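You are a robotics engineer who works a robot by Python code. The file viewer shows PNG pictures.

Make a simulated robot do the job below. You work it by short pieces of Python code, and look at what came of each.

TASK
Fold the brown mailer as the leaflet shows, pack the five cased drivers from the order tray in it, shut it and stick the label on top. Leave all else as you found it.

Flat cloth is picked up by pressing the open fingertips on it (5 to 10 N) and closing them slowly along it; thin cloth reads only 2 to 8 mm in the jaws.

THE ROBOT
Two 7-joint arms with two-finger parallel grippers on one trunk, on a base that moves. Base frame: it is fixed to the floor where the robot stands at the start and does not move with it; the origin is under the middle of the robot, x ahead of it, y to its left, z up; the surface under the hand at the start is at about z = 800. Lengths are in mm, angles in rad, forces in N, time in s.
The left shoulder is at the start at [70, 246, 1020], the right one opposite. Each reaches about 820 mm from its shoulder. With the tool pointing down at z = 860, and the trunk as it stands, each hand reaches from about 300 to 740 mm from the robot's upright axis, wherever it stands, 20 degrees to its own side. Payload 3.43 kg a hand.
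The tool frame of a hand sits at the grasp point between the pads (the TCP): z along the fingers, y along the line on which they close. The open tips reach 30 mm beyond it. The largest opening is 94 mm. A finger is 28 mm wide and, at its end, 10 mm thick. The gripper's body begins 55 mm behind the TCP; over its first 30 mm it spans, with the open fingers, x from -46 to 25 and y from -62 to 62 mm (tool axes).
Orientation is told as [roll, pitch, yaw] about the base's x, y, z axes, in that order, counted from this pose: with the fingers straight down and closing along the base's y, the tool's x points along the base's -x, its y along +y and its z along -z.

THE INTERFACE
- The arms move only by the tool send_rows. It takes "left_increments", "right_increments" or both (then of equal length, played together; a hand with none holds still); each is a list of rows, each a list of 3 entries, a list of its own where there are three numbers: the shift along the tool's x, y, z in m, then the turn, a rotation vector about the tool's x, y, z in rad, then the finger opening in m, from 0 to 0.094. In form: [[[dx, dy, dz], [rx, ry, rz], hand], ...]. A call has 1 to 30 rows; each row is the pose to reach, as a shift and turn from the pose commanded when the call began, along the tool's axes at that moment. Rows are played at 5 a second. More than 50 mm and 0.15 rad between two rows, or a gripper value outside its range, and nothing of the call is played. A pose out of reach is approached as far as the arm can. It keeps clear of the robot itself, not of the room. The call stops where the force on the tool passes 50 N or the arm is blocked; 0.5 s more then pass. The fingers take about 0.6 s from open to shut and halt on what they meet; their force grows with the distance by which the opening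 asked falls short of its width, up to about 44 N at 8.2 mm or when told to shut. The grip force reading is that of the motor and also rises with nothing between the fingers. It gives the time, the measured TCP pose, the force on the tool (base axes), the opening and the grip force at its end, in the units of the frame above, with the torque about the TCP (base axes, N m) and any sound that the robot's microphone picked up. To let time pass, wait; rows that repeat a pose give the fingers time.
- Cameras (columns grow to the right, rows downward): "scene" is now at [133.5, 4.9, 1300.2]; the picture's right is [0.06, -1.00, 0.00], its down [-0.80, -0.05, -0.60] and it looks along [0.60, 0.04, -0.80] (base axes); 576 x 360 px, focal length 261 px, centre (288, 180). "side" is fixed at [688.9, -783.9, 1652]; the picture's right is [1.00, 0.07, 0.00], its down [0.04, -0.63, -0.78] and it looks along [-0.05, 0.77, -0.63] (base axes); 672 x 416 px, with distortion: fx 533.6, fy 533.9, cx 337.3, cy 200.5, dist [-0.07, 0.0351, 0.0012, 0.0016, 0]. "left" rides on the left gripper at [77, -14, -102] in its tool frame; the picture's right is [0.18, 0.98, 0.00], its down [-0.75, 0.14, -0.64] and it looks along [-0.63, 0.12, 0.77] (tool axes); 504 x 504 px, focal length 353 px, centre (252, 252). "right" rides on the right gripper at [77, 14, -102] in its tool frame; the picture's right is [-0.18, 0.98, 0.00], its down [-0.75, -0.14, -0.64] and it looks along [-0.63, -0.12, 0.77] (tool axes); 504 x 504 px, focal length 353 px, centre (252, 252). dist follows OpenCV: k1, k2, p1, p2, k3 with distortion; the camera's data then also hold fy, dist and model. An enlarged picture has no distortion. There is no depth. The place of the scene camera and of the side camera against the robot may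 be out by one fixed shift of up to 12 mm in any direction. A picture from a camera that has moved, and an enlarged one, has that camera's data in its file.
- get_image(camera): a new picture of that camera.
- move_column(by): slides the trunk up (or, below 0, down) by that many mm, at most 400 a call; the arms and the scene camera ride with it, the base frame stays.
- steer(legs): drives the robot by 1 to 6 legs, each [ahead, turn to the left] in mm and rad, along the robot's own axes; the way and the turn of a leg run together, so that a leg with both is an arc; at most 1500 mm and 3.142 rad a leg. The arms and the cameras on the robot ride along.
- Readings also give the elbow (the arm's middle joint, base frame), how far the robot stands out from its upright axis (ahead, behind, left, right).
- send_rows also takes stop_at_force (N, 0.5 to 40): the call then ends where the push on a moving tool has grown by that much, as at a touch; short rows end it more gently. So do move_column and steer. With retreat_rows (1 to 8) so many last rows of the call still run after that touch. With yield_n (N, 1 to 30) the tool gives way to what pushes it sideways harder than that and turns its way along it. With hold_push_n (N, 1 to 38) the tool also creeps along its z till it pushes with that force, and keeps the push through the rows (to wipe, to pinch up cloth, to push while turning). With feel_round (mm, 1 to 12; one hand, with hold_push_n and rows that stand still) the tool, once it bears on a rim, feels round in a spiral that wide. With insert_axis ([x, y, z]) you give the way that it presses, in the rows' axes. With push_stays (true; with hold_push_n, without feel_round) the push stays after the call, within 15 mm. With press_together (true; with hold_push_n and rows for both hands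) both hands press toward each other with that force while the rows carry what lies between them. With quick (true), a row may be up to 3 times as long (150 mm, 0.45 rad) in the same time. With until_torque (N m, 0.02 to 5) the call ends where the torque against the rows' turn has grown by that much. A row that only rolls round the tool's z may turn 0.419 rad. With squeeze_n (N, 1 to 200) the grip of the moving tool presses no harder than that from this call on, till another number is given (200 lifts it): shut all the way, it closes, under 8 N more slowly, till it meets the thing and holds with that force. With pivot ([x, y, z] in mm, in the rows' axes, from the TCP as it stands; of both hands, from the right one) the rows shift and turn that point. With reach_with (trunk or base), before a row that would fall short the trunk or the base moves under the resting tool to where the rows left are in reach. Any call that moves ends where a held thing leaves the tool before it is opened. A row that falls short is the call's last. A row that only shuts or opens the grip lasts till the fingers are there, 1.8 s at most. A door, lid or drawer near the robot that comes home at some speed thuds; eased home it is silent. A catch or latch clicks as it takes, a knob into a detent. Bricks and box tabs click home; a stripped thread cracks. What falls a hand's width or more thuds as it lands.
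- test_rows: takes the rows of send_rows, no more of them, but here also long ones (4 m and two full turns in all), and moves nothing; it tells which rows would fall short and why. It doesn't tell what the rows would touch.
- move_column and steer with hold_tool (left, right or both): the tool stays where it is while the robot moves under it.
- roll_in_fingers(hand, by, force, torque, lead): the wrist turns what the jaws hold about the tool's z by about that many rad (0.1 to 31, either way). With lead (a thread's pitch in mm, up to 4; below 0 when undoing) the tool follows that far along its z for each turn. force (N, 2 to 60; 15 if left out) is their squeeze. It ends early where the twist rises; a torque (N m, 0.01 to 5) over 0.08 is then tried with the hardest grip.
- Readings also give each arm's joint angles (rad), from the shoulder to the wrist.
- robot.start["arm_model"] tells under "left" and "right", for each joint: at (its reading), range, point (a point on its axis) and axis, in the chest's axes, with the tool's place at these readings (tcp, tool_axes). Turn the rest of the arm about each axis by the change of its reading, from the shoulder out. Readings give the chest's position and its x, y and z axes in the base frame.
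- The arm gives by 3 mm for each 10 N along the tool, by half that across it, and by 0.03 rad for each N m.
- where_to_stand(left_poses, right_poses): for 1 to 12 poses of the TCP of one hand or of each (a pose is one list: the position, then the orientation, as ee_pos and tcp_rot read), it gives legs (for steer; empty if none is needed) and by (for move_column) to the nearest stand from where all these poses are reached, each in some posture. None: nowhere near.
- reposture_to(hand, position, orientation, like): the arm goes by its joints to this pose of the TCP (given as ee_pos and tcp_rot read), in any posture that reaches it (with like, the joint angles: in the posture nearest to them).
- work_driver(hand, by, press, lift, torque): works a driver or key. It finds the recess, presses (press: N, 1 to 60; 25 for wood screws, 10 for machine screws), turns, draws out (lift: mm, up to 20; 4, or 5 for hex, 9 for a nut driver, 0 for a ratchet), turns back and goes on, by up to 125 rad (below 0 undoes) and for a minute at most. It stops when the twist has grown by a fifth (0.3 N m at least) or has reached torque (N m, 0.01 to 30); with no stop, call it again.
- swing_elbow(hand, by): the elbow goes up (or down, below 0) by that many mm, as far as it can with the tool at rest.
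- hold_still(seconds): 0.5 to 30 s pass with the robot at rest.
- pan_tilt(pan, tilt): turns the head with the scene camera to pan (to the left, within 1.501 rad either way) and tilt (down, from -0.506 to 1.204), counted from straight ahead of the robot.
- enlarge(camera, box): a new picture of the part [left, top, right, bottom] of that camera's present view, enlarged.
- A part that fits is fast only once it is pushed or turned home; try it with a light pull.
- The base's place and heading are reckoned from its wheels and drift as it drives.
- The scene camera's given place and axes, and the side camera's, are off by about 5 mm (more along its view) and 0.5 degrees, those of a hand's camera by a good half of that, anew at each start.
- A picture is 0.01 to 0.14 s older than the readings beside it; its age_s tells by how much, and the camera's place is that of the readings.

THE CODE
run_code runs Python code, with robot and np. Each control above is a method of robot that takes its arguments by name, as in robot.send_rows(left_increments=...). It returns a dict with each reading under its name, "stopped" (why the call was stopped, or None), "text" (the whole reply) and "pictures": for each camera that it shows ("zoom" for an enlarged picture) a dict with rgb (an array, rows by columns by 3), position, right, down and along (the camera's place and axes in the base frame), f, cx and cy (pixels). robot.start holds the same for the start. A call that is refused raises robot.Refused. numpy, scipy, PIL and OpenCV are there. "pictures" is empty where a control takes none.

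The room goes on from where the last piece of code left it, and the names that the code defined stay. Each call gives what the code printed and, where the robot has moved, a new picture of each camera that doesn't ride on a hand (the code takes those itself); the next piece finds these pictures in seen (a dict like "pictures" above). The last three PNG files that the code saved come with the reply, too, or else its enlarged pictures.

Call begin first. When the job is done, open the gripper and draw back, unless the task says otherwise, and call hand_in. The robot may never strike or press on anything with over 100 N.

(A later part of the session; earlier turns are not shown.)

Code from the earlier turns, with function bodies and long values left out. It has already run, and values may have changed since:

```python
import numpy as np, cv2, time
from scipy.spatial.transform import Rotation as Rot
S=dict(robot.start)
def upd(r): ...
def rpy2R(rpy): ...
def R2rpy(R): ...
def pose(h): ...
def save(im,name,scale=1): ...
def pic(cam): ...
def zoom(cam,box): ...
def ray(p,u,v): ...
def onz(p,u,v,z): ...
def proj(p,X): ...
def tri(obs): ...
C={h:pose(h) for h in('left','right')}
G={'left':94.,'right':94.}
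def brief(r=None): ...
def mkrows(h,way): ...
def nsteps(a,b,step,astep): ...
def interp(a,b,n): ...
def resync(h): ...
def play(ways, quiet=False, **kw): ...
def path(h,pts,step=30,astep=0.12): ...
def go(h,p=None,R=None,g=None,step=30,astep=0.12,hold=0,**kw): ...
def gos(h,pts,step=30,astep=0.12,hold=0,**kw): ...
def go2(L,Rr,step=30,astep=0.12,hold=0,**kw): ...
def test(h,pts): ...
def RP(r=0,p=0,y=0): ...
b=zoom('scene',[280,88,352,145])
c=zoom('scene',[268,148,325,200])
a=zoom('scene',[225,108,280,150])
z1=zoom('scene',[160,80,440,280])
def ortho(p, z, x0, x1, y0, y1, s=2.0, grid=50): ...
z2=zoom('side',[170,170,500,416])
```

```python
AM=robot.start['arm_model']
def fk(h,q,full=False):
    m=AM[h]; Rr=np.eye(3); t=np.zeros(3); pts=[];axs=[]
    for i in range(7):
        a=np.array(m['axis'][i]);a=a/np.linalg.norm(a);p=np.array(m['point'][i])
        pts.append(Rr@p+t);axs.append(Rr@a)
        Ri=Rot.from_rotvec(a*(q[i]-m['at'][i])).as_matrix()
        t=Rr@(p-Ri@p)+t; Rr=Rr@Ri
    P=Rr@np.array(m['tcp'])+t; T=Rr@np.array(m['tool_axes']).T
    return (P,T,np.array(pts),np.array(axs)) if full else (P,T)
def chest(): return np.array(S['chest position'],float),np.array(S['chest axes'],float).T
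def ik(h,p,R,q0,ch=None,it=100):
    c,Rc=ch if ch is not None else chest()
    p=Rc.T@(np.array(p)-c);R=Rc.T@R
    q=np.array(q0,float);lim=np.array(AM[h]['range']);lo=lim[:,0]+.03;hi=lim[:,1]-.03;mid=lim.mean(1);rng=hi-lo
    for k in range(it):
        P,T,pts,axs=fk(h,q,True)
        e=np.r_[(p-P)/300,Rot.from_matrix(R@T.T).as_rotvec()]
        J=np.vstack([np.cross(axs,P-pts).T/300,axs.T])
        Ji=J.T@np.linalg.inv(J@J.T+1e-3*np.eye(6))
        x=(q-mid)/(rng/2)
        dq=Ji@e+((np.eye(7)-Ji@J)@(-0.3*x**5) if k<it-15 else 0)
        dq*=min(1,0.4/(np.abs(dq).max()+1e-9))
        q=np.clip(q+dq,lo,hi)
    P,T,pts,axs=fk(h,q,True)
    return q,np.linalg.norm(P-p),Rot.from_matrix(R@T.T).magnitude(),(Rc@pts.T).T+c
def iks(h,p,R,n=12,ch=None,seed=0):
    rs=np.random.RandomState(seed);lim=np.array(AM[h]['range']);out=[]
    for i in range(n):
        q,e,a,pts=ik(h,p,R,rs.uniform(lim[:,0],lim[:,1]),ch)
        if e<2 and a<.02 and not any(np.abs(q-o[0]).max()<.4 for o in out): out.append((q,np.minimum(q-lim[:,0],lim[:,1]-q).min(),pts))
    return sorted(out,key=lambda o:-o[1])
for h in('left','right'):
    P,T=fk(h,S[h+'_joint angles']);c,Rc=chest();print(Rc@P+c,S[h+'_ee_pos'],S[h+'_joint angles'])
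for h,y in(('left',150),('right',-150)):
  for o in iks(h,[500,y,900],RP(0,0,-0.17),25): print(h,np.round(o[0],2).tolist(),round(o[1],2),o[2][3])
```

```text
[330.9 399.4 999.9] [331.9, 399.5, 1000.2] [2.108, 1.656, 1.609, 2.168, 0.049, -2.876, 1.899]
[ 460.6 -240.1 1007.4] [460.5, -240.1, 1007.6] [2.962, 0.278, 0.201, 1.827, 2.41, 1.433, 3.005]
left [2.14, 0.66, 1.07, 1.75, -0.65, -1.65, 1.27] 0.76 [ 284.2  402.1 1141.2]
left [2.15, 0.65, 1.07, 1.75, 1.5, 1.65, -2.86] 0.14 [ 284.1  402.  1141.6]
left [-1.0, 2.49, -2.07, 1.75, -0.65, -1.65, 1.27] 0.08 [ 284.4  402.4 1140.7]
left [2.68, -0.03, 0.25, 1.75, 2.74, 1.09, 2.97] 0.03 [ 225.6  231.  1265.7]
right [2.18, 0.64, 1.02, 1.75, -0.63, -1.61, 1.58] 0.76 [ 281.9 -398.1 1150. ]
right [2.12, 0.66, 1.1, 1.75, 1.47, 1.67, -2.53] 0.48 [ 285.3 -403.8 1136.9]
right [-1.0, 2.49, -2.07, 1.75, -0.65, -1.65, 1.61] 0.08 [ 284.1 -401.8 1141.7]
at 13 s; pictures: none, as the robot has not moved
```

```python
def repose(h,p,R,like):
    r=upd(robot.reposture_to(hand=h,position=[float(x) for x in p],orientation=[float(x) for x in R2rpy(R)],like=[float(x) for x in like]))
    C[h]=pose(h); brief(r); print(S[h+'_joint angles']); return r
repose('right',[480,-240,1020],RP(0,0,-0.17),[2.18,0.64,1.02,1.75,-0.63,-1.61,1.58])
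go('right',[470,-130,960],RP(0,-0.35,-0.17))
pr=pic('right');save(pr,'a.png',2)
print(S['right_joint angles'])
```

```text
L p=[ 332.   399.6 1000.2] rpy=[-0.001, 0.0, 0.0] F=[0.7 0.4 0.2] w=93.9 gf=0.1
R p=[ 480.  -239.6 1020.7] rpy=[0.0, 0.0, -0.168] F=[-0.1  0.3  0.3] w=93.7 gf=0.0
[2.536, 0.803, 0.89, 1.73, -0.33, -1.922, 1.492]
L p=[ 332.   399.3 1000.3] rpy=[-0.001, 0.0, 0.0] F=[ 0.2 -0.3 -0.8] w=93.9 gf=0.0
R p=[ 471.4 -131.2  960.3] rpy=[-0.006, -0.347, -0.171] F=[ 0.1 -0.1  0.8] w=93.7 gf=0.1
  >> right joints allow a turn about the tool's z of: [1.745, -5.585]
[2.489, 0.632, 0.958, 2.033, -0.85, -1.454, 1.782]
at 20 s; pictures: scene, side, a.png
```

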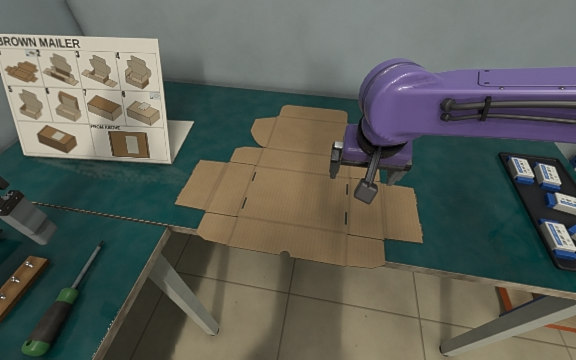

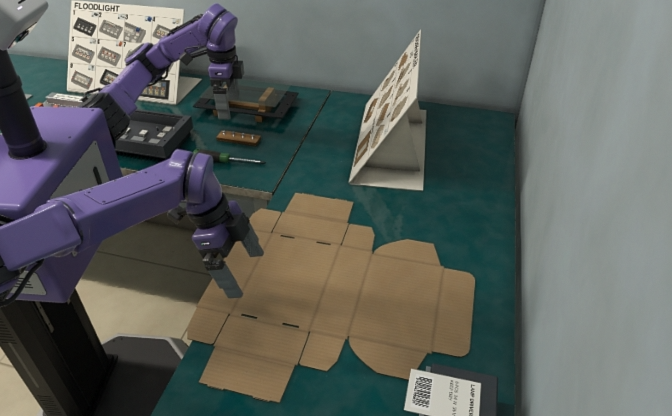

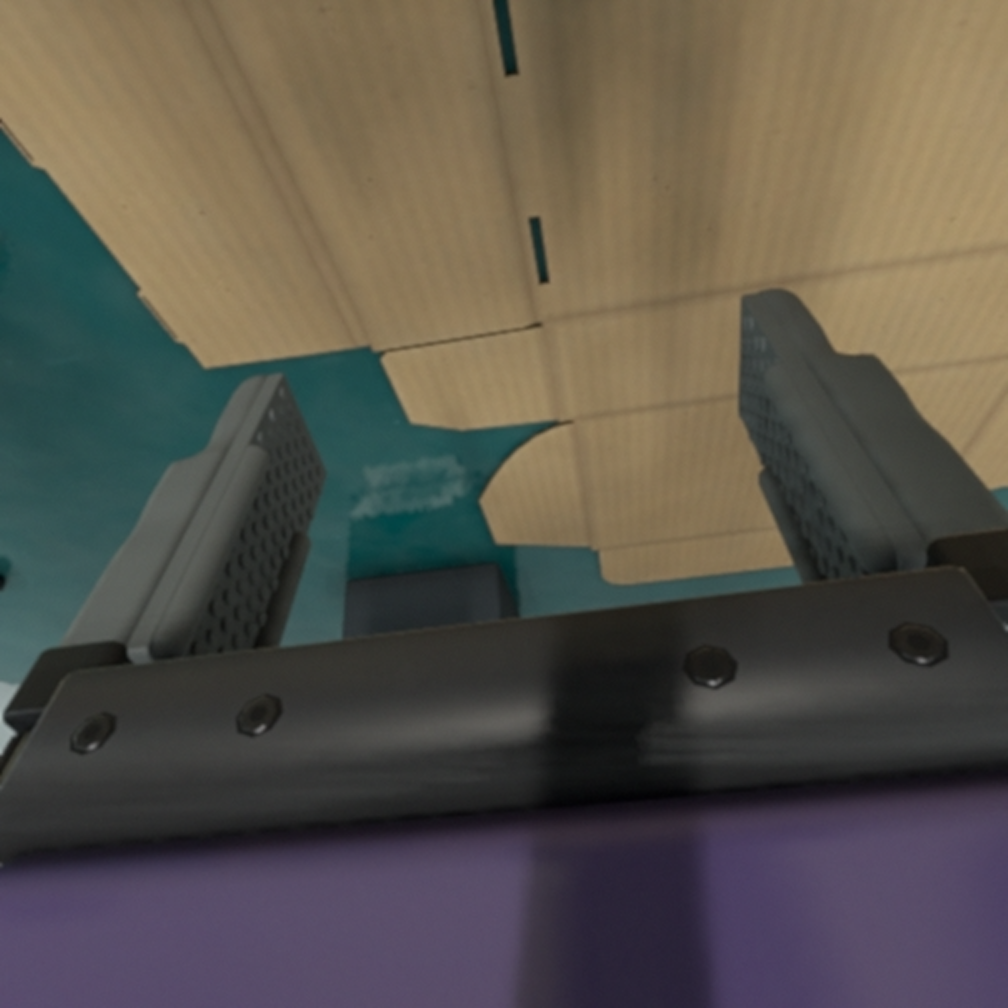

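```python
go('right',[520,-200,930],RP(0,0,-0.17))
pr2=pic('right');
a=zoom('right',[40,0,260,220]);save(a,'a.png',2)
sd=pic('side');print(proj(sd,[520,-200,980]))
b=zoom('side',[180,190,330,350]);save(b,'b.png',2)
sc=pic('scene');u,v=proj(sc,[520,-200,980])[0]
c=zoom('scene',[u-90,v-70,u+90,v+70]);save(c,'c.png',2)
```

```text
L p=[ 331.7  399.6 1000.4] rpy=[-0.001, 0.0, 0.0] F=[-0.4 -0.8  0. ] w=93.9 gf=0.1
R p=[ 519.6 -201.1  928.3] rpy=[0.004, 0.002, -0.173] F=[-0.7 -0.5  0.6] w=93.7 gf=0.1
  >> right joints allow a turn about the tool's z of: [2.618, -5.236]
[[260.6 288.9]]
at 21 s; pictures: scene, side, a.png, b.png, c.png
```

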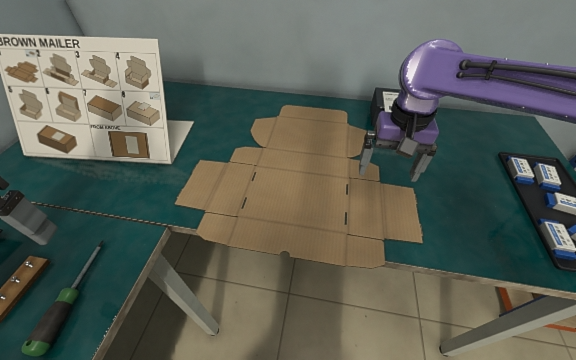

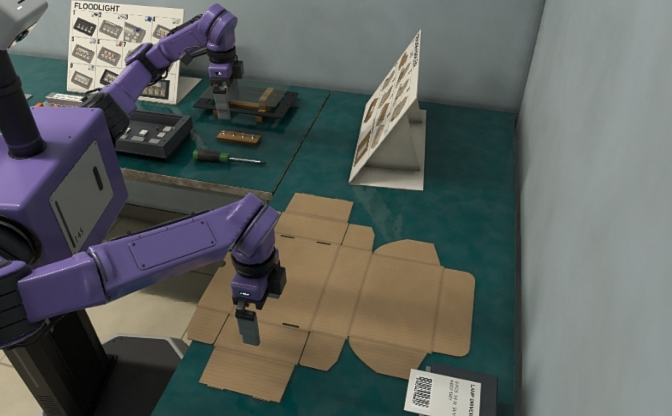

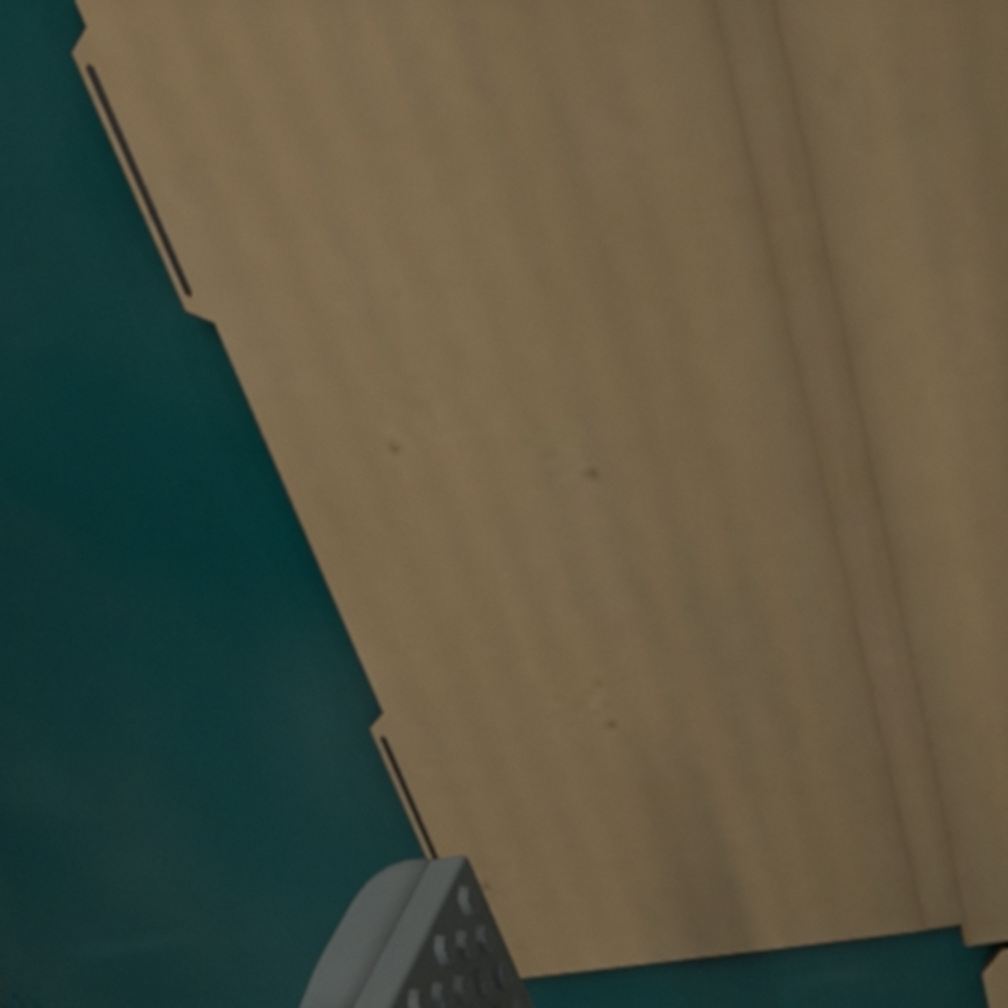

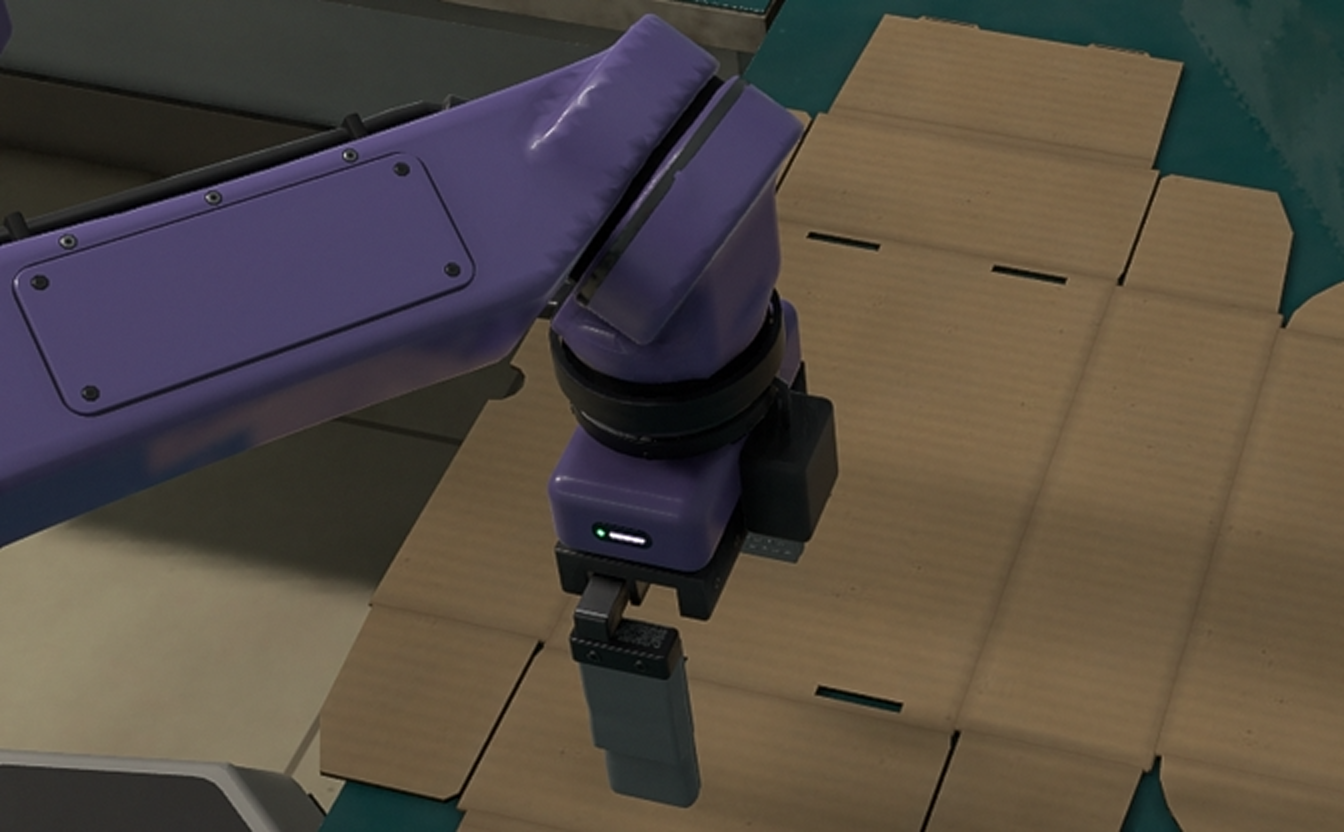

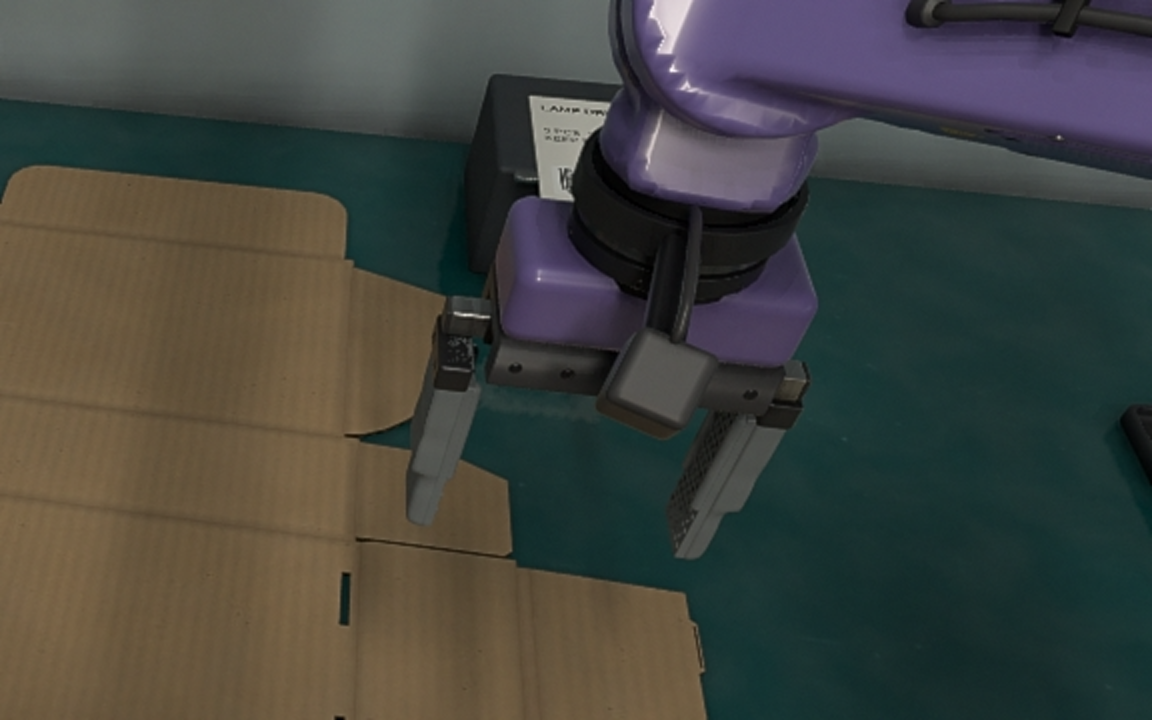

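```python
PSI=np.radians(-10.6)
go('right',[520,-370,880],RP(0,0,PSI))
r=go('right',[520,-370,822],step=5,stop_at_force=3)
print(r['text'])
go('right',[520,-370,900])
go('right',[560,-130,950],RP(0,0.25,PSI))
pr=pic('right')
save(ortho(pr,802,350,750,-330,120,2.2),'a.png')
go('right',[480,-280,980],RP(0,0,PSI))
go('left',[600,100,950],RP(0,0.25,PSI))
pl=pic('left')
save(ortho(pl,802,350,750,-150,300,2.2),'b.png')
print(S['left_joint angles'])
```

```text
L p=[ 331.9  399.6 1000.3] rpy=[-0.001, 0.0, 0.0] F=[-0.1 -0.5 -1. ] w=93.9 gf=0.1
R p=[ 519.2 -371.8  880.7] rpy=[0.002, 0.001, -0.19] F=[0.4 0.3 0.1] w=93.7 gf=0.1
  >> right joints allow a turn about the tool's z of: [3.142, -4.363]
L p=[ 331.8  399.5 1000.2] rpy=[-0.001, 0.0, 0.0] F=[-0.6  0.4 -0.4] w=93.9 gf=0.0
R p=[ 520.4 -370.4  830. ] rpy=[0.0, 0.003, -0.19] F=[-0.4 -0.4  1.4] w=93.7 gf=0.0
STOPPED: stopped in row 12 (right hand): the force on the tool changed by as much as was asked; the commanded pose now lies on the row's line, as far along as the tool got
  >> right joints allow a turn about the tool's z of: [3.142, -4.189]
  >> stopped in row 12 (right hand): the force on the tool changed by as much as was asked; the commanded pose now lies on the row's line, as far along as the tool got
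time: 25.8
left_ee_pos: [331.8, 399.5, 1000.2]
left_tcp_rot: [-0.001, 0.0, 0.0]
left_ft_force: [-0.6, 0.4, -0.4]
left_torque: [0.02, -0.03, -0.04]
left_width: 93.9
left_grasp_force: 0.0
left_joint angles: [2.084, 1.655, 1.634, 2.168, 0.045, -2.869, 1.894]
left_elbow: [72.1, 537.0, 1024.6]
right_ee_pos: [520.4, -370.4, 830.0]
right_tcp_rot: [0.0, 0.003, -0.19]
right_ft_force: [-0.4, -0.4, 1.4]
right_torque: [0.04, -0.03, -0.03]
right_width: 93.7
right_grasp_force: 0.0
right_joint angles: [2.173, 1.058, 0.799, 1.66, -0.836, -1.58, 1.112]
right_elbow: [214.0, -487.4, 1093.1]
right joints allow a turn about the tool's z of: [3.142, -4.189]
trunk travel left (down, up): [-601.0, 239.0]
robot x, y, heading: [1.2, -2.0, -0.001]
stands out: [580.0, 272.0, 602.0, 563.0]
chest position: [0.5, 0.2, 1020.5]
chest axes: [[1.0, 0.0, 0.0], [0.0, 1.0, -0.0001], [0.0, 0.0001, 1.0]]
head pan, tilt: [-0.002, 0.848]
stopped in row 12 (right hand): the force on the tool changed by as much as was asked; the commanded pose now lies on the row's line, as far along as the tool got
L p=[ 332.   399.4 1000.3] rpy=[-0.001, 0.0, 0.0] F=[ 0.3 -0.8 -0.3] w=93.9 gf=0.1
R p=[ 520.6 -371.2  899.3] rpy=[0.0, 0.001, -0.19] F=[0.1 0.1 0.2] w=93.7 gf=0.1
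  >> right joints allow a turn about the tool's z of: [3.142, -4.363]
L p=[ 331.9  399.1 1000.4] rpy=[-0.001, 0.0, 0.0] F=[-0.3  0.3  0.5] w=93.9 gf=0.1
R p=[ 556.7 -131.1  948.6] rpy=[0.002, 0.249, -0.184] F=[-0.1 -0.1 -0.4] w=93.7 gf=0.1
  >> right joints allow a turn about the tool's z of: [2.094, -5.236]
L p=[ 332.2  399.9 1000. ] rpy=[-0.001, 0.0, 0.0] F=[ 0.4 -0.3  0.4] w=93.9 gf=0.1
R p=[ 479.4 -279.5  980. ] rpy=[0.002, 0.0, -0.184] F=[-1.   0.1 -0.5] w=93.7 gf=0.1
  >> right joints allow a turn about the tool's z of: [2.793, -5.236]
L p=[598.5  99.2 949.6] rpy=[-0.002, 0.254, -0.186] F=[0.  0.5 0.3] w=93.9 gf=0.0
R p=[ 479.2 -279.5  980.1] rpy=[0.0, 0.002, -0.184] F=[ 0.5  0.  -0.6] w=93.7 gf=0.0
  >> left joints allow a turn about the tool's z of: [4.712, -2.094]
[1.789, 0.108, 1.508, 0.686, -0.286, -2.532, 1.435]
at 35 s; pictures: scene, side, a.png, b.png
```

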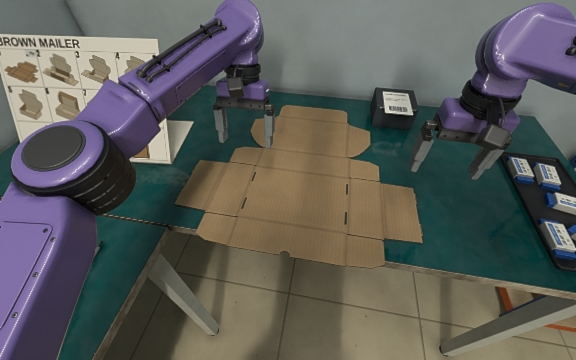

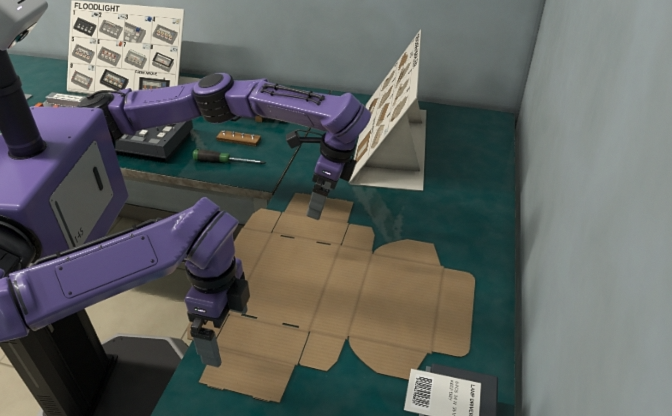

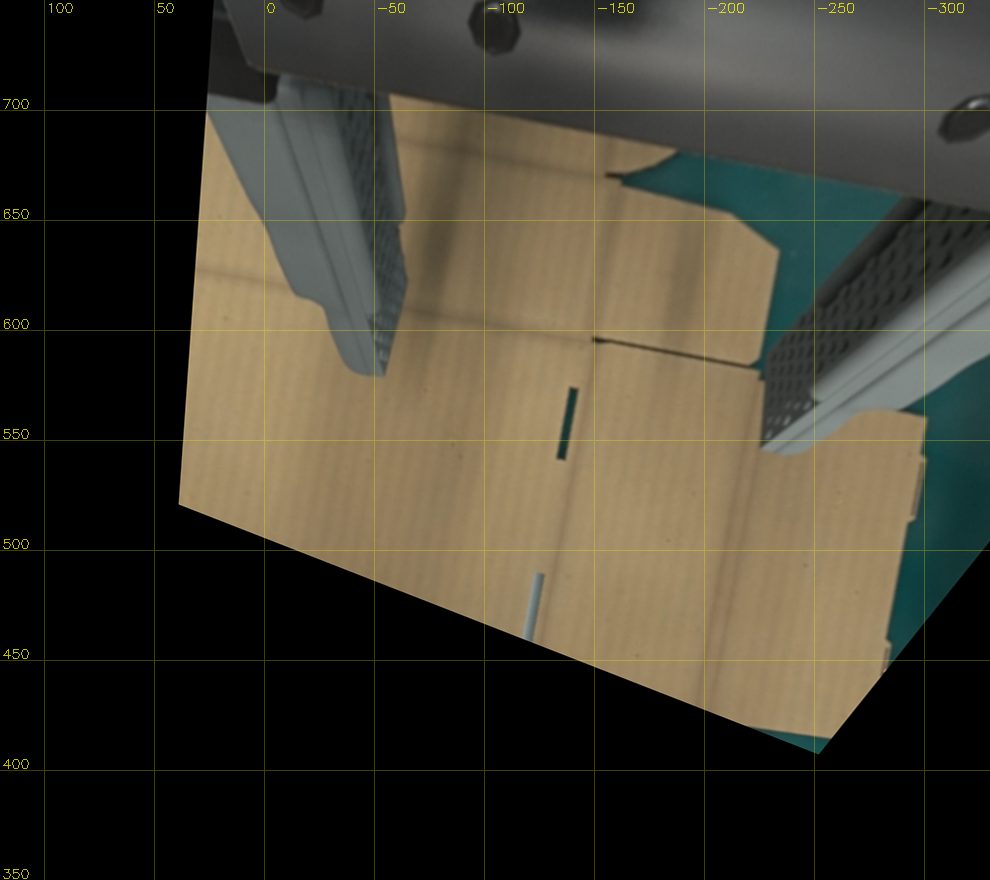

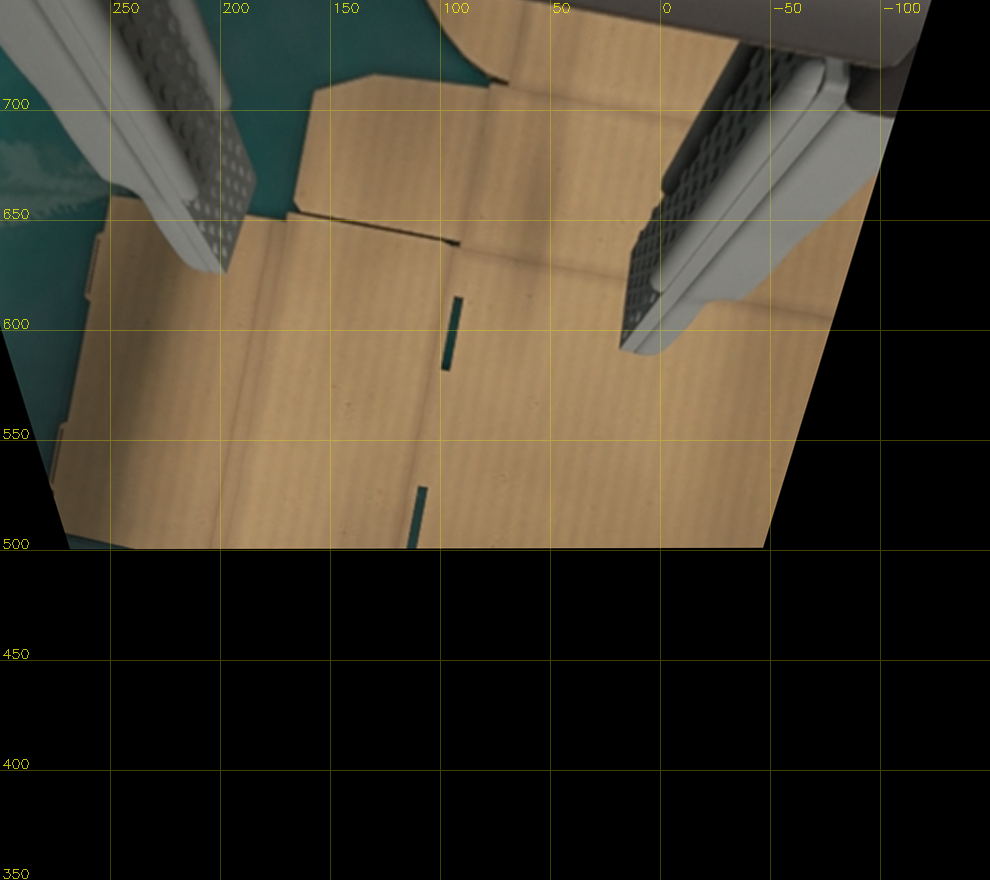

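```python
BOX={'O':np.array([533.5,-14.5,800.]),'psi':PSI}
def Rz(a): return Rot.from_rotvec([0,0,a]).as_matrix()
def B(u,v=None,w=None):
    x=np.array(u,float) if v is None else np.array([u,v,w],float)
    return BOX['O']+x@Rz(BOX['psi']).T
def toB(p): return (np.array(p,float)-BOX['O'])@Rz(BOX['psi'])
def RB(r=0,p=0,y=0): return Rz(BOX['psi'])@rpy2R(np.radians([r,p,y]))
def RZX(z,x):
    z=np.array(z,float);z/=np.linalg.norm(z);x=np.array(x,float);x-=z*(x@z);x/=np.linalg.norm(x)
    return Rz(BOX['psi'])@np.stack([x,np.cross(z,x),z],1)
def camB(p,shift=(0,0,0)):
    q=dict(p);Rm=Rz(BOX['psi'])
    q['position']=toB(np.array(p['position'])+np.array(shift))
    for k in('right','down','along'): q[k]=np.array(p[k])@Rm
    return q
SH={'scene':np.array([2.8,8,0]),'side':np.array([3.5,-6,0])}
save(ortho(camB(z2,SH['side']),2,-180,420,-310,310,2.0,grid=20),'a.png')
save(ortho(camB(z1,SH['scene']),2,-180,420,-310,310,2.0,grid=20),'b.png')
```

```text
at 35 s; pictures: a.png, b.png
```

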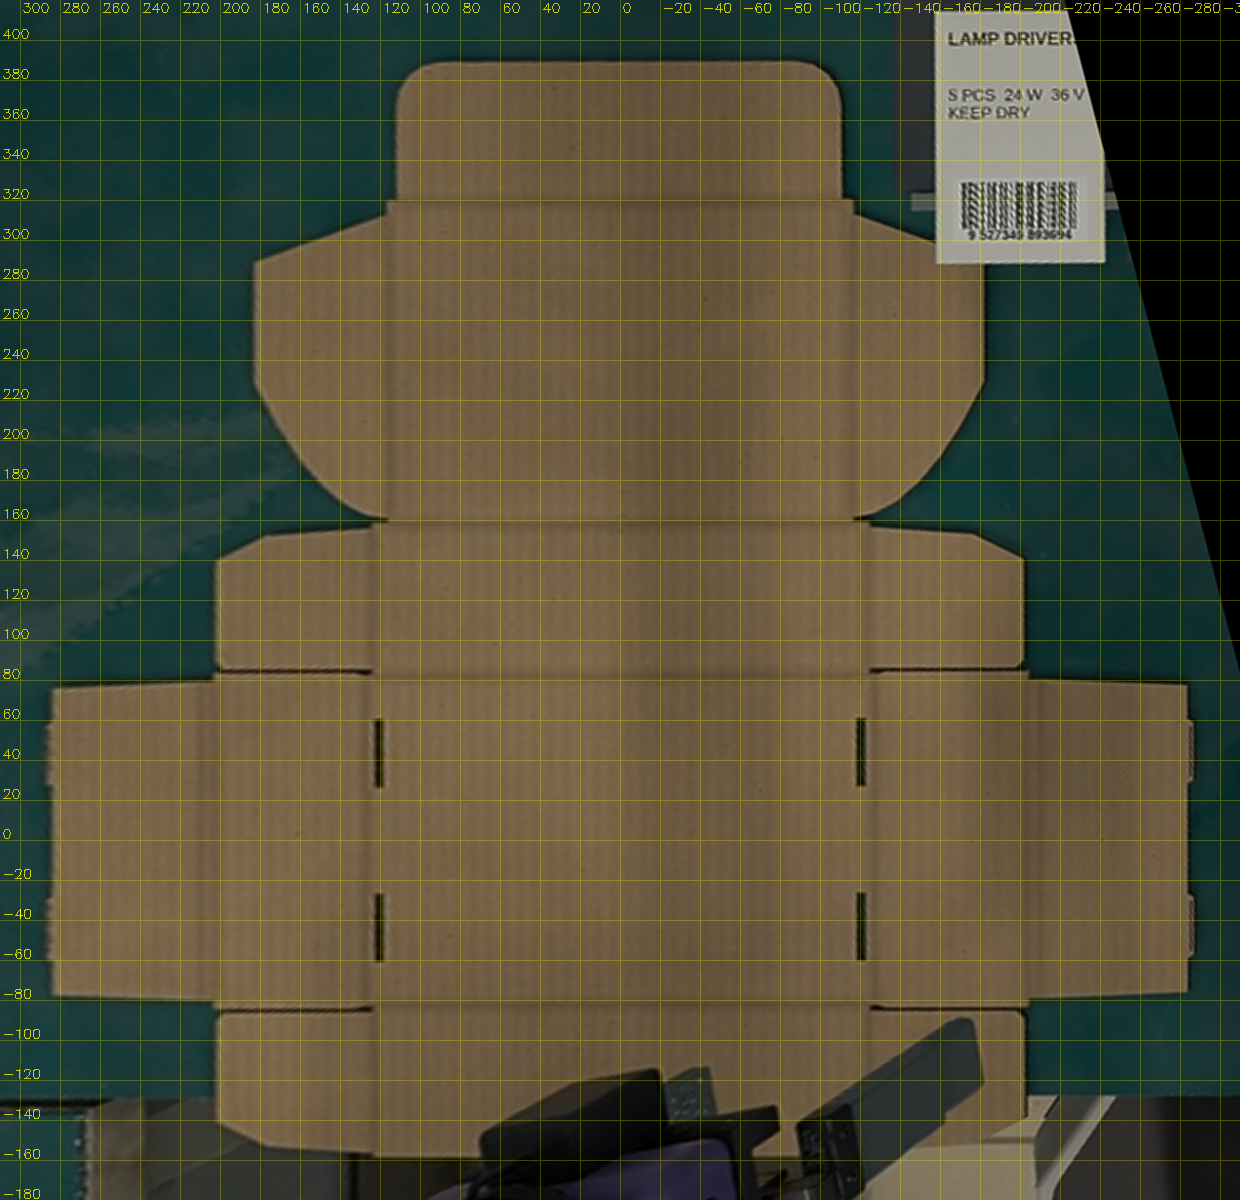

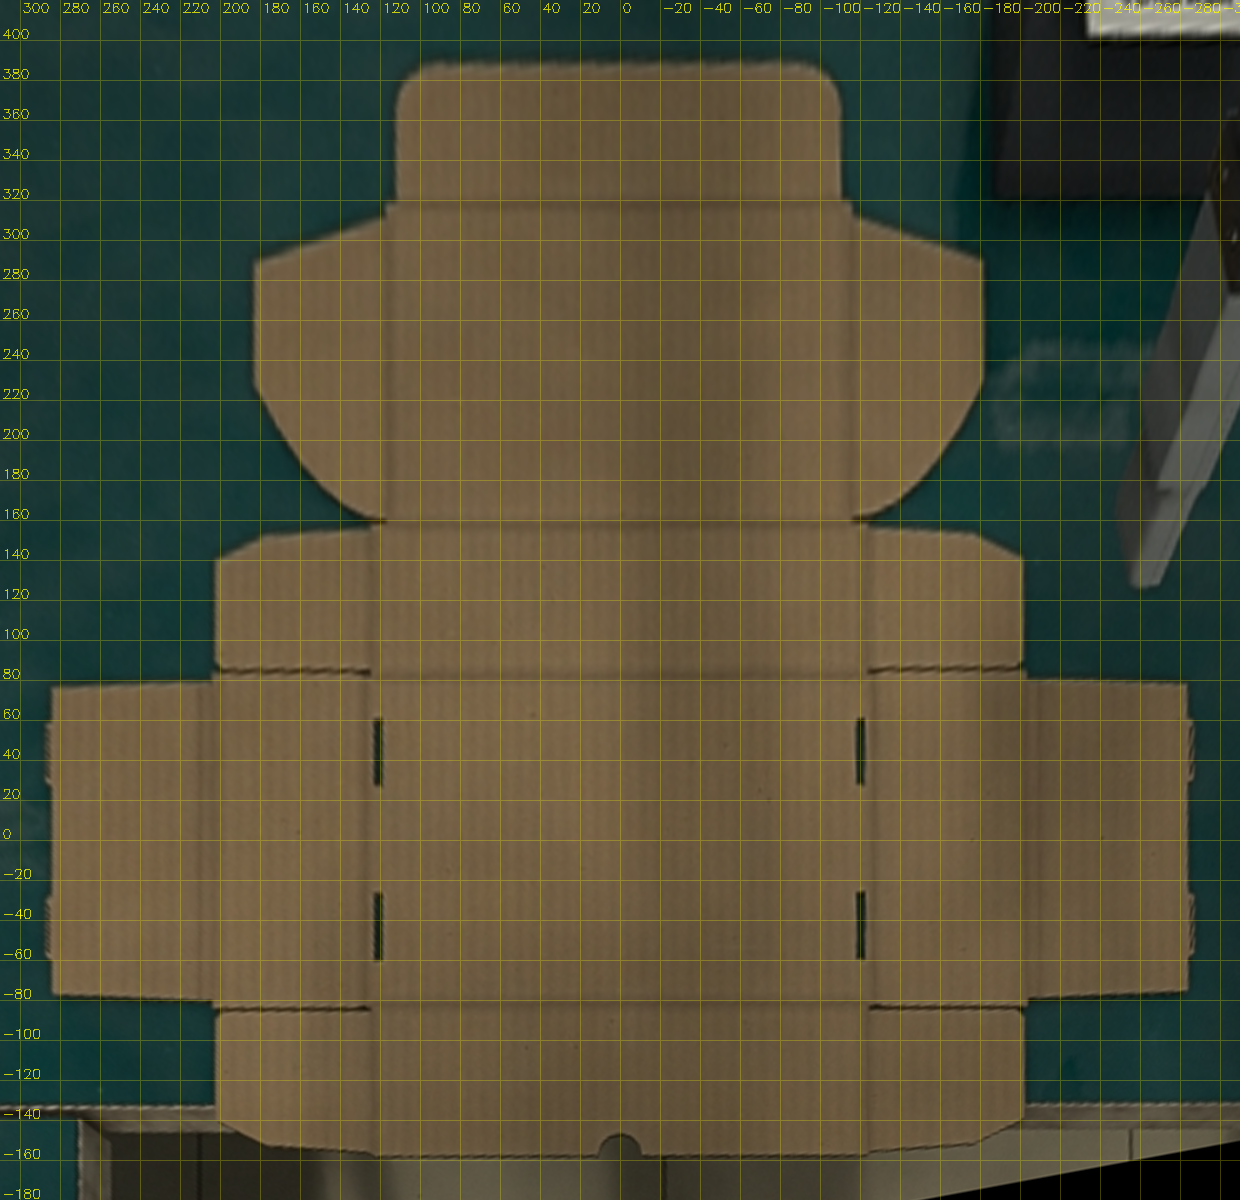

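```python
def brief(r=None):
    s=''
    for h in('left','right'):
        p,R=pose(h)
        s+=f"{h[0].upper()} box={toB(p)} rpyB={np.degrees(R2rpy(Rz(-BOX['psi'])@R))} F={np.array(S[h+'_ft_force'])@Rz(BOX['psi'])} w={S[h+'_width']} gf={S[h+'_grasp_force']}\n"
    if r is not None:
        known=('time:','left_','right_','trunk travel','robot x','stands out','chest ','head pan','left joints allow','right joints allow')
        for l in r['text'].split('\n'):
            if l.strip() and not l.startswith(known): s+='  >> '+l+'\n'
    print(s,end='')
def press(h,u,v,R,g=94,above=50,F=18,z0=33):
    go(h,B(u,v,z0+above),R,g,quiet=True)
    go(h,B(u,v,z0+8),quiet=True)
    r=go(h,B(u,v,z0-6),step=4,stop_at_force=3,quiet=True)
    p=toB(pose(h)[0])
    go(h,B(u,v,p[2]-F*0.3),R,step=4,hold=2)
    return p[2]
def tipat(P,R,off): return np.array(P)-R@np.array(off,float)
press('left',25,45,RB())
Rp=RB(0,-50,0)
cor=[-14,0,30]
test('right',[(tipat(B(-200,-70,60),Rp,cor),Rp,0),(tipat(B(-175,-70,-15),Rp,cor),Rp,0),(tipat(B(-142,-70,-12),Rp,cor),Rp,0),(tipat(B(-60,-70,55),Rp,cor),Rp,0)])
```

```text
L box=[26.5 44.6 33.8] rpyB=[ 0.  -0.3  0.2] F=[ 0.6 -0.4  1.1] w=93.9 gf=0.0
R box=[  -4.4 -270.9  179.6] rpyB=[0.  0.1 0.1] F=[0.3 0.1 0.9] w=93.7 gf=0.1
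  >> stopped in row 4 (left hand): the force on the tool changed by as much as was asked; the commanded pose now lies on the row's line, as far along as the tool got
L box=[26.4 44.6 33.7] rpyB=[ 0.1 -0.1  0. ] F=[ 2.4  1.3 10.8] w=93.9 gf=0.0
R box=[  -4.3 -271.1  180.2] rpyB=[0.  0.  0.1] F=[ 0.3 -0.   1. ] w=93.7 gf=0.1
right hand would fall short: row 1, 2, 3, 4 (row 1: joint 4 at its end (1 is at the shoulder); short by 135.0 mm and 0.367 rad; another posture of the arm reaches the last pose; with reach_with the robot looks for a place from which the rows are in reach)
at 39 s; pictures: scene, side
```

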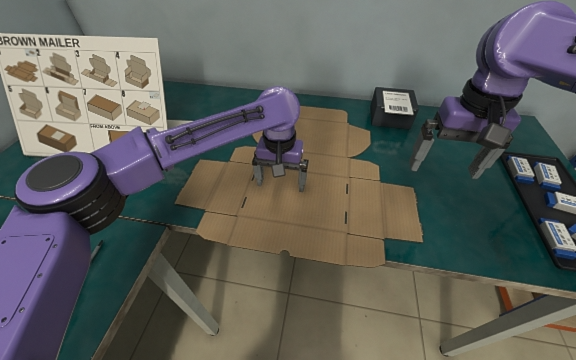

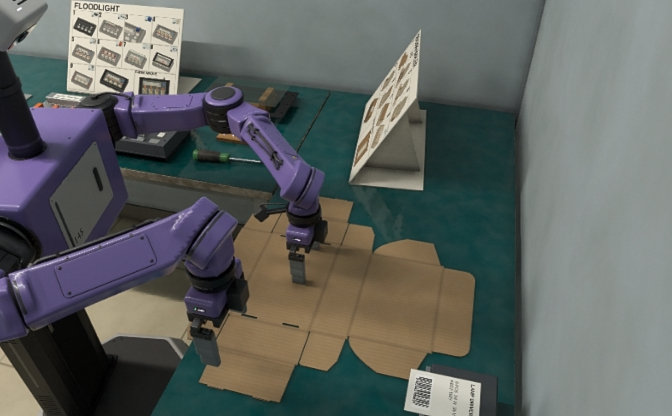

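```python
def column(by,**kw):
    r=upd(robot.move_column(by=by,**kw))
    for h in C: C[h]=pose(h)
    print('chest',S['chest position'],r['stopped']); return r
go('left',B(25,45,80),quiet=True)
column(170,hold_tool='both')
brief()
for pit in(-50,-40):
  Rp=RB(0,pit,0)
  test('right',[(tipat(B(-180,-70,30),Rp,cor),Rp,0),(tipat(B(-170,-70,-12),Rp,cor),Rp,0),(tipat(B(-142,-70,-12),Rp,cor),Rp,0),(tipat(B(-110,-70,55),Rp,cor),Rp,0),(tipat(B(-55,-70,55),Rp,cor),Rp,0)])
print(S['left_joint angles'],S['right_joint angles'])
```

```text
chest [0.5, 0.3, 1188.3] None
L box=[25.9 45.8 78.3] rpyB=[-0.2  0.5 -0.4] F=[0.2 0.2 0.5] w=93.9 gf=0.1
R box=[  -3.  -271.3  179.2] rpyB=[0.  0.1 0.1] F=[-1.1 -1.  -0.1] w=93.7 gf=0.1
every row is in reach
every row is in reach
[1.4, 0.202, 1.468, 1.14, -1.164, -1.653, 1.26] [2.183, 0.983, 0.787, 1.902, -0.908, -1.464, 1.356]
at 43 s; pictures: scene, side
```

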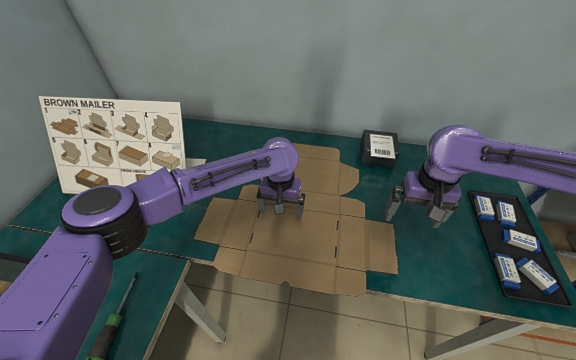

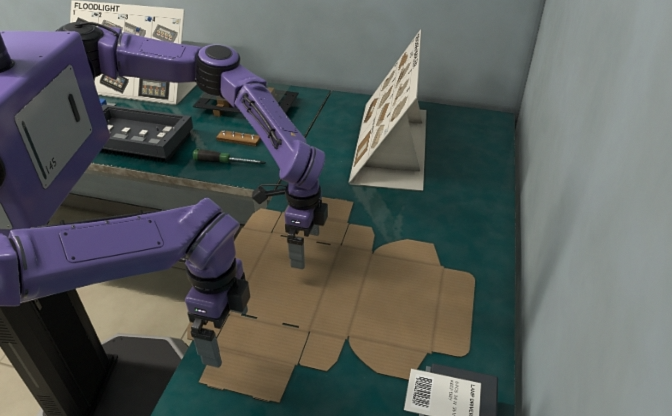

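```python
def press(h,u,v,R,g=94,above=45,F=18,z0=33):
    go(h,B(u,v,z0+above),R,g,quiet=True)
    go(h,B(u,v,z0+8),quiet=True)
    r=go(h,B(u,v,z0-6),step=4,stop_at_force=3,quiet=True)
    p=toB(pose(h)[0])
    go(h,B(u,v,p[2]-F*0.45),R,step=4,hold=2)
    return p[2]
press('left',25,45,RB())
Rp=RB(0,-50,0)
gos('right',[(tipat(B(-180,-70,70),Rp,cor),Rp,0),(tipat(B(-182,-70,-16),Rp,cor),Rp,0)])
go('right',tipat(B(-143,-70,-16),Rp,cor),step=10,stop_at_force=6)
def fw(th,r=60,v=-70): 
    t=np.radians(th); return B(-83-r*np.cos(t),v,2+r*np.sin(t))
for th in(0,15,30,50):
    go('right',tipat(fw(th),Rp,cor),step=6,hold=3)
save(zoom('side',[170,200,370,400]),'a.png',2)
```

```text
L box=[24.9 44.4 33.5] rpyB=[ 0.  -0.2  0.2] F=[0.3 0.1 1.5] w=93.9 gf=0.0
R box=[  -3.1 -271.4  179.6] rpyB=[0.  0.1 0.1] F=[0.2 0.7 0. ] w=93.7 gf=0.0
  >> stopped in row 4 (left hand): the force on the tool changed by as much as was asked; the commanded pose now lies on the row's line, as far along as the tool got
L box=[24.7 44.5 33.4] rpyB=[ 0.1 -0.2  0.2] F=[-0.1 -0.5 15. ] w=93.9 gf=0.0
R box=[  -6.8 -270.8  180. ] rpyB=[0.  0.  0.1] F=[-0.2  0.5 -0.5] w=93.7 gf=0.0
!! short right [  8.3 -11.4  90.6] 0.04374395019738057
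L box=[24.8 44.5 33.4] rpyB=[ 0.1 -0.2  0.2] F=[-0.5  0.1 14. ] w=93.9 gf=0.1
R box=[-203.7  -79.6   83.2] rpyB=[  0.2 -47.5  -0.2] F=[-0.   0.7 -1.5] w=0.2 gf=33.8
  >> right hand out of reach, approached as far as the arm can: row 11 (row 11: the arm would meet the robot's body; short by 16.0 mm and 0.052 rad)
L box=[25.2 44.6 33.5] rpyB=[0.  0.1 0.1] F=[-0.2  0.4  1.5] w=93.9 gf=0.1
R box=[-180.9  -71.4   19.4] rpyB=[  0.2 -47.5  -0.2] F=[-1.8 -0.1  0.5] w=0.2 gf=34.2
  >> stopped in row 9 (right hand): the force on the tool changed by as much as was asked; the commanded pose now lies on the row's line, as far along as the tool got
L box=[24.1 44.3 34.3] rpyB=[ 0.  -0.3  0.2] F=[0.9 1.9 5.5] w=93.9 gf=0.0
R box=[-180.2  -70.7   15.7] rpyB=[  0.3 -48.1  -0.3] F=[-9.4 -5.5 15.4] w=0.2 gf=33.8
L box=[25.1 44.2 32.7] rpyB=[ 0.  -0.1  0.2] F=[ 0.5 -0.   3.3] w=93.9 gf=0.0
R box=[-173.9  -71.    26.2] rpyB=[  0.2 -47.4  -0.3] F=[ 0.1 -0.2  0.4] w=0.2 gf=33.8
L box=[25.1 44.2 32.7] rpyB=[ 0.  -0.1  0.2] F=[ 0.5 -0.1  2.9] w=93.9 gf=0.1
R box=[-168.   -70.9   39.1] rpyB=[  0.2 -47.4  -0.3] F=[-0.2  0.6 -0.7] w=0.2 gf=34.2
L box=[25.1 44.2 32.7] rpyB=[ 0.  -0.1  0.2] F=[0.7 0.3 2.9] w=93.9 gf=0.1
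R box=[-154.9  -71.7   56.6] rpyB=[  0.2 -47.4  -0.3] F=[-0.3  0.3  0.4] w=0.2 gf=34.3
at 60 s; pictures: scene, side, a.png
```

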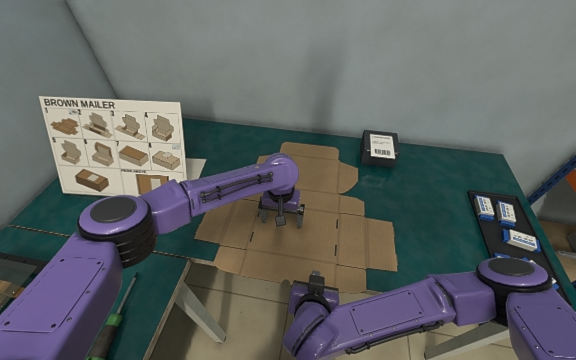

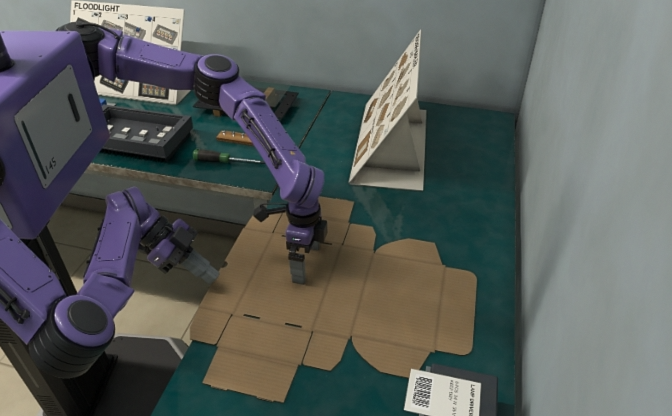

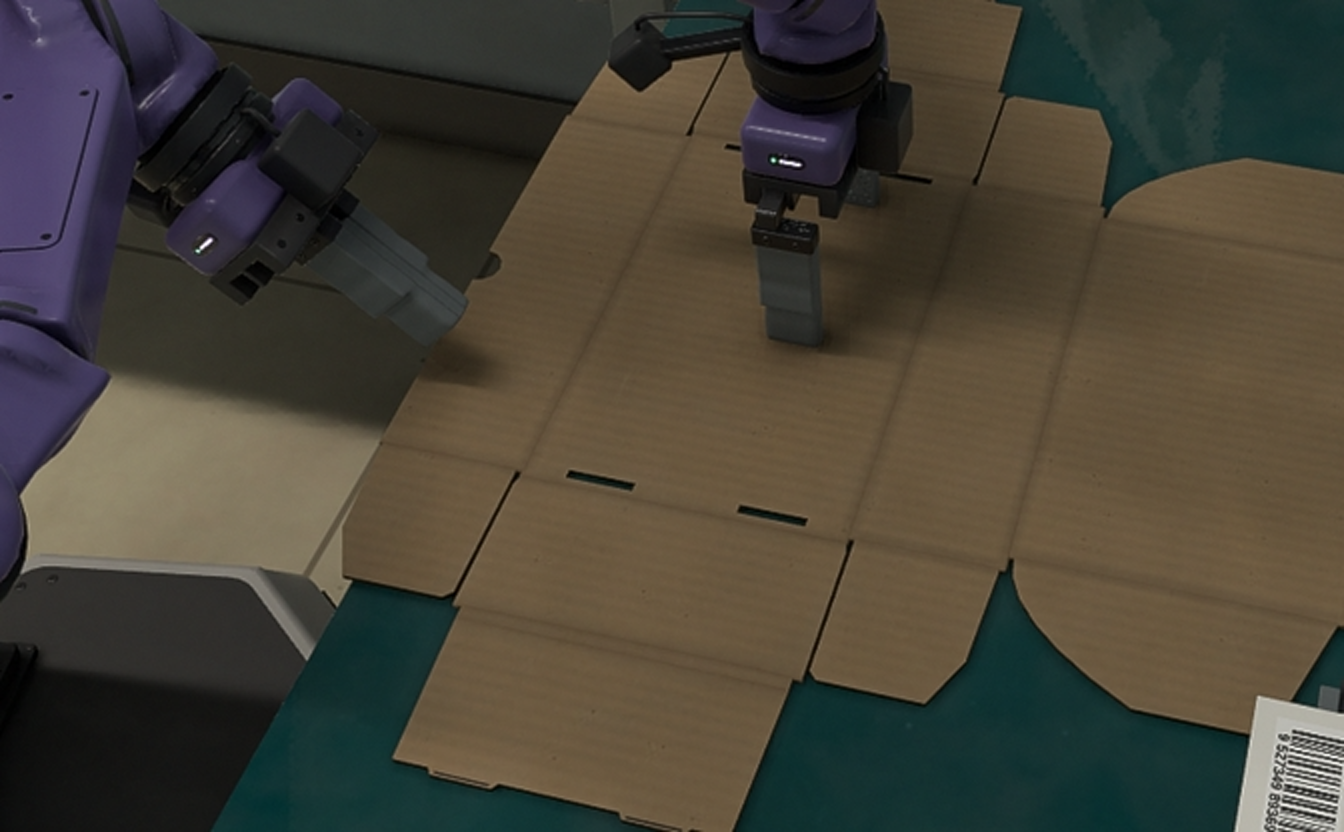

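```python
class Halt(Exception): pass
def play(ways,quiet=False,**kw):
    n=max(len(w) for w in ways.values())
    ways={h:list(w)+[w[-1]]*(n-len(w)) for h,w in ways.items()}
    for i in range(0,n,30):
        args={h+'_increments':mkrows(h,w[i:i+30]) for h,w in ways.items()}
        r=upd(robot.send_rows(**args,**kw)); bad=False
        short='out of reach' in r['text']
        soft='hold_push_n' in kw or 'yield_n' in kw
        for h,w in ways.items():
            p,R,g=w[i:i+30][-1]; G[h]=g
            pm,Rm=pose(h)
            off=np.linalg.norm(pm-p)>22 or Rot.from_matrix(Rm.T@R).magnitude()>0.12
            if r['stopped'] or soft or short or off:
                C[h]=(pm,Rm)
                if not r['stopped'] and not soft: bad=True; print('!! short',h,pm-p,Rot.from_matrix(Rm.T@R).magnitude())
            else: C[h]=(np.array(p,float),R)
        if r['stopped']:
            for h in C: C[h]=pose(h)
            if 'stop_at_force' not in kw: bad=True
        if bad: brief(r); raise Halt()
        if r['stopped']: break
    if not quiet or r['stopped']: brief(r)
    return r
z2=zoom('side',[170,170,500,416])
save(ortho(camB(z2,SH['side']),2,-180,420,-310,310,2.0,grid=20),'a.png')
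```

```text
at 60 s; pictures: a.png
```

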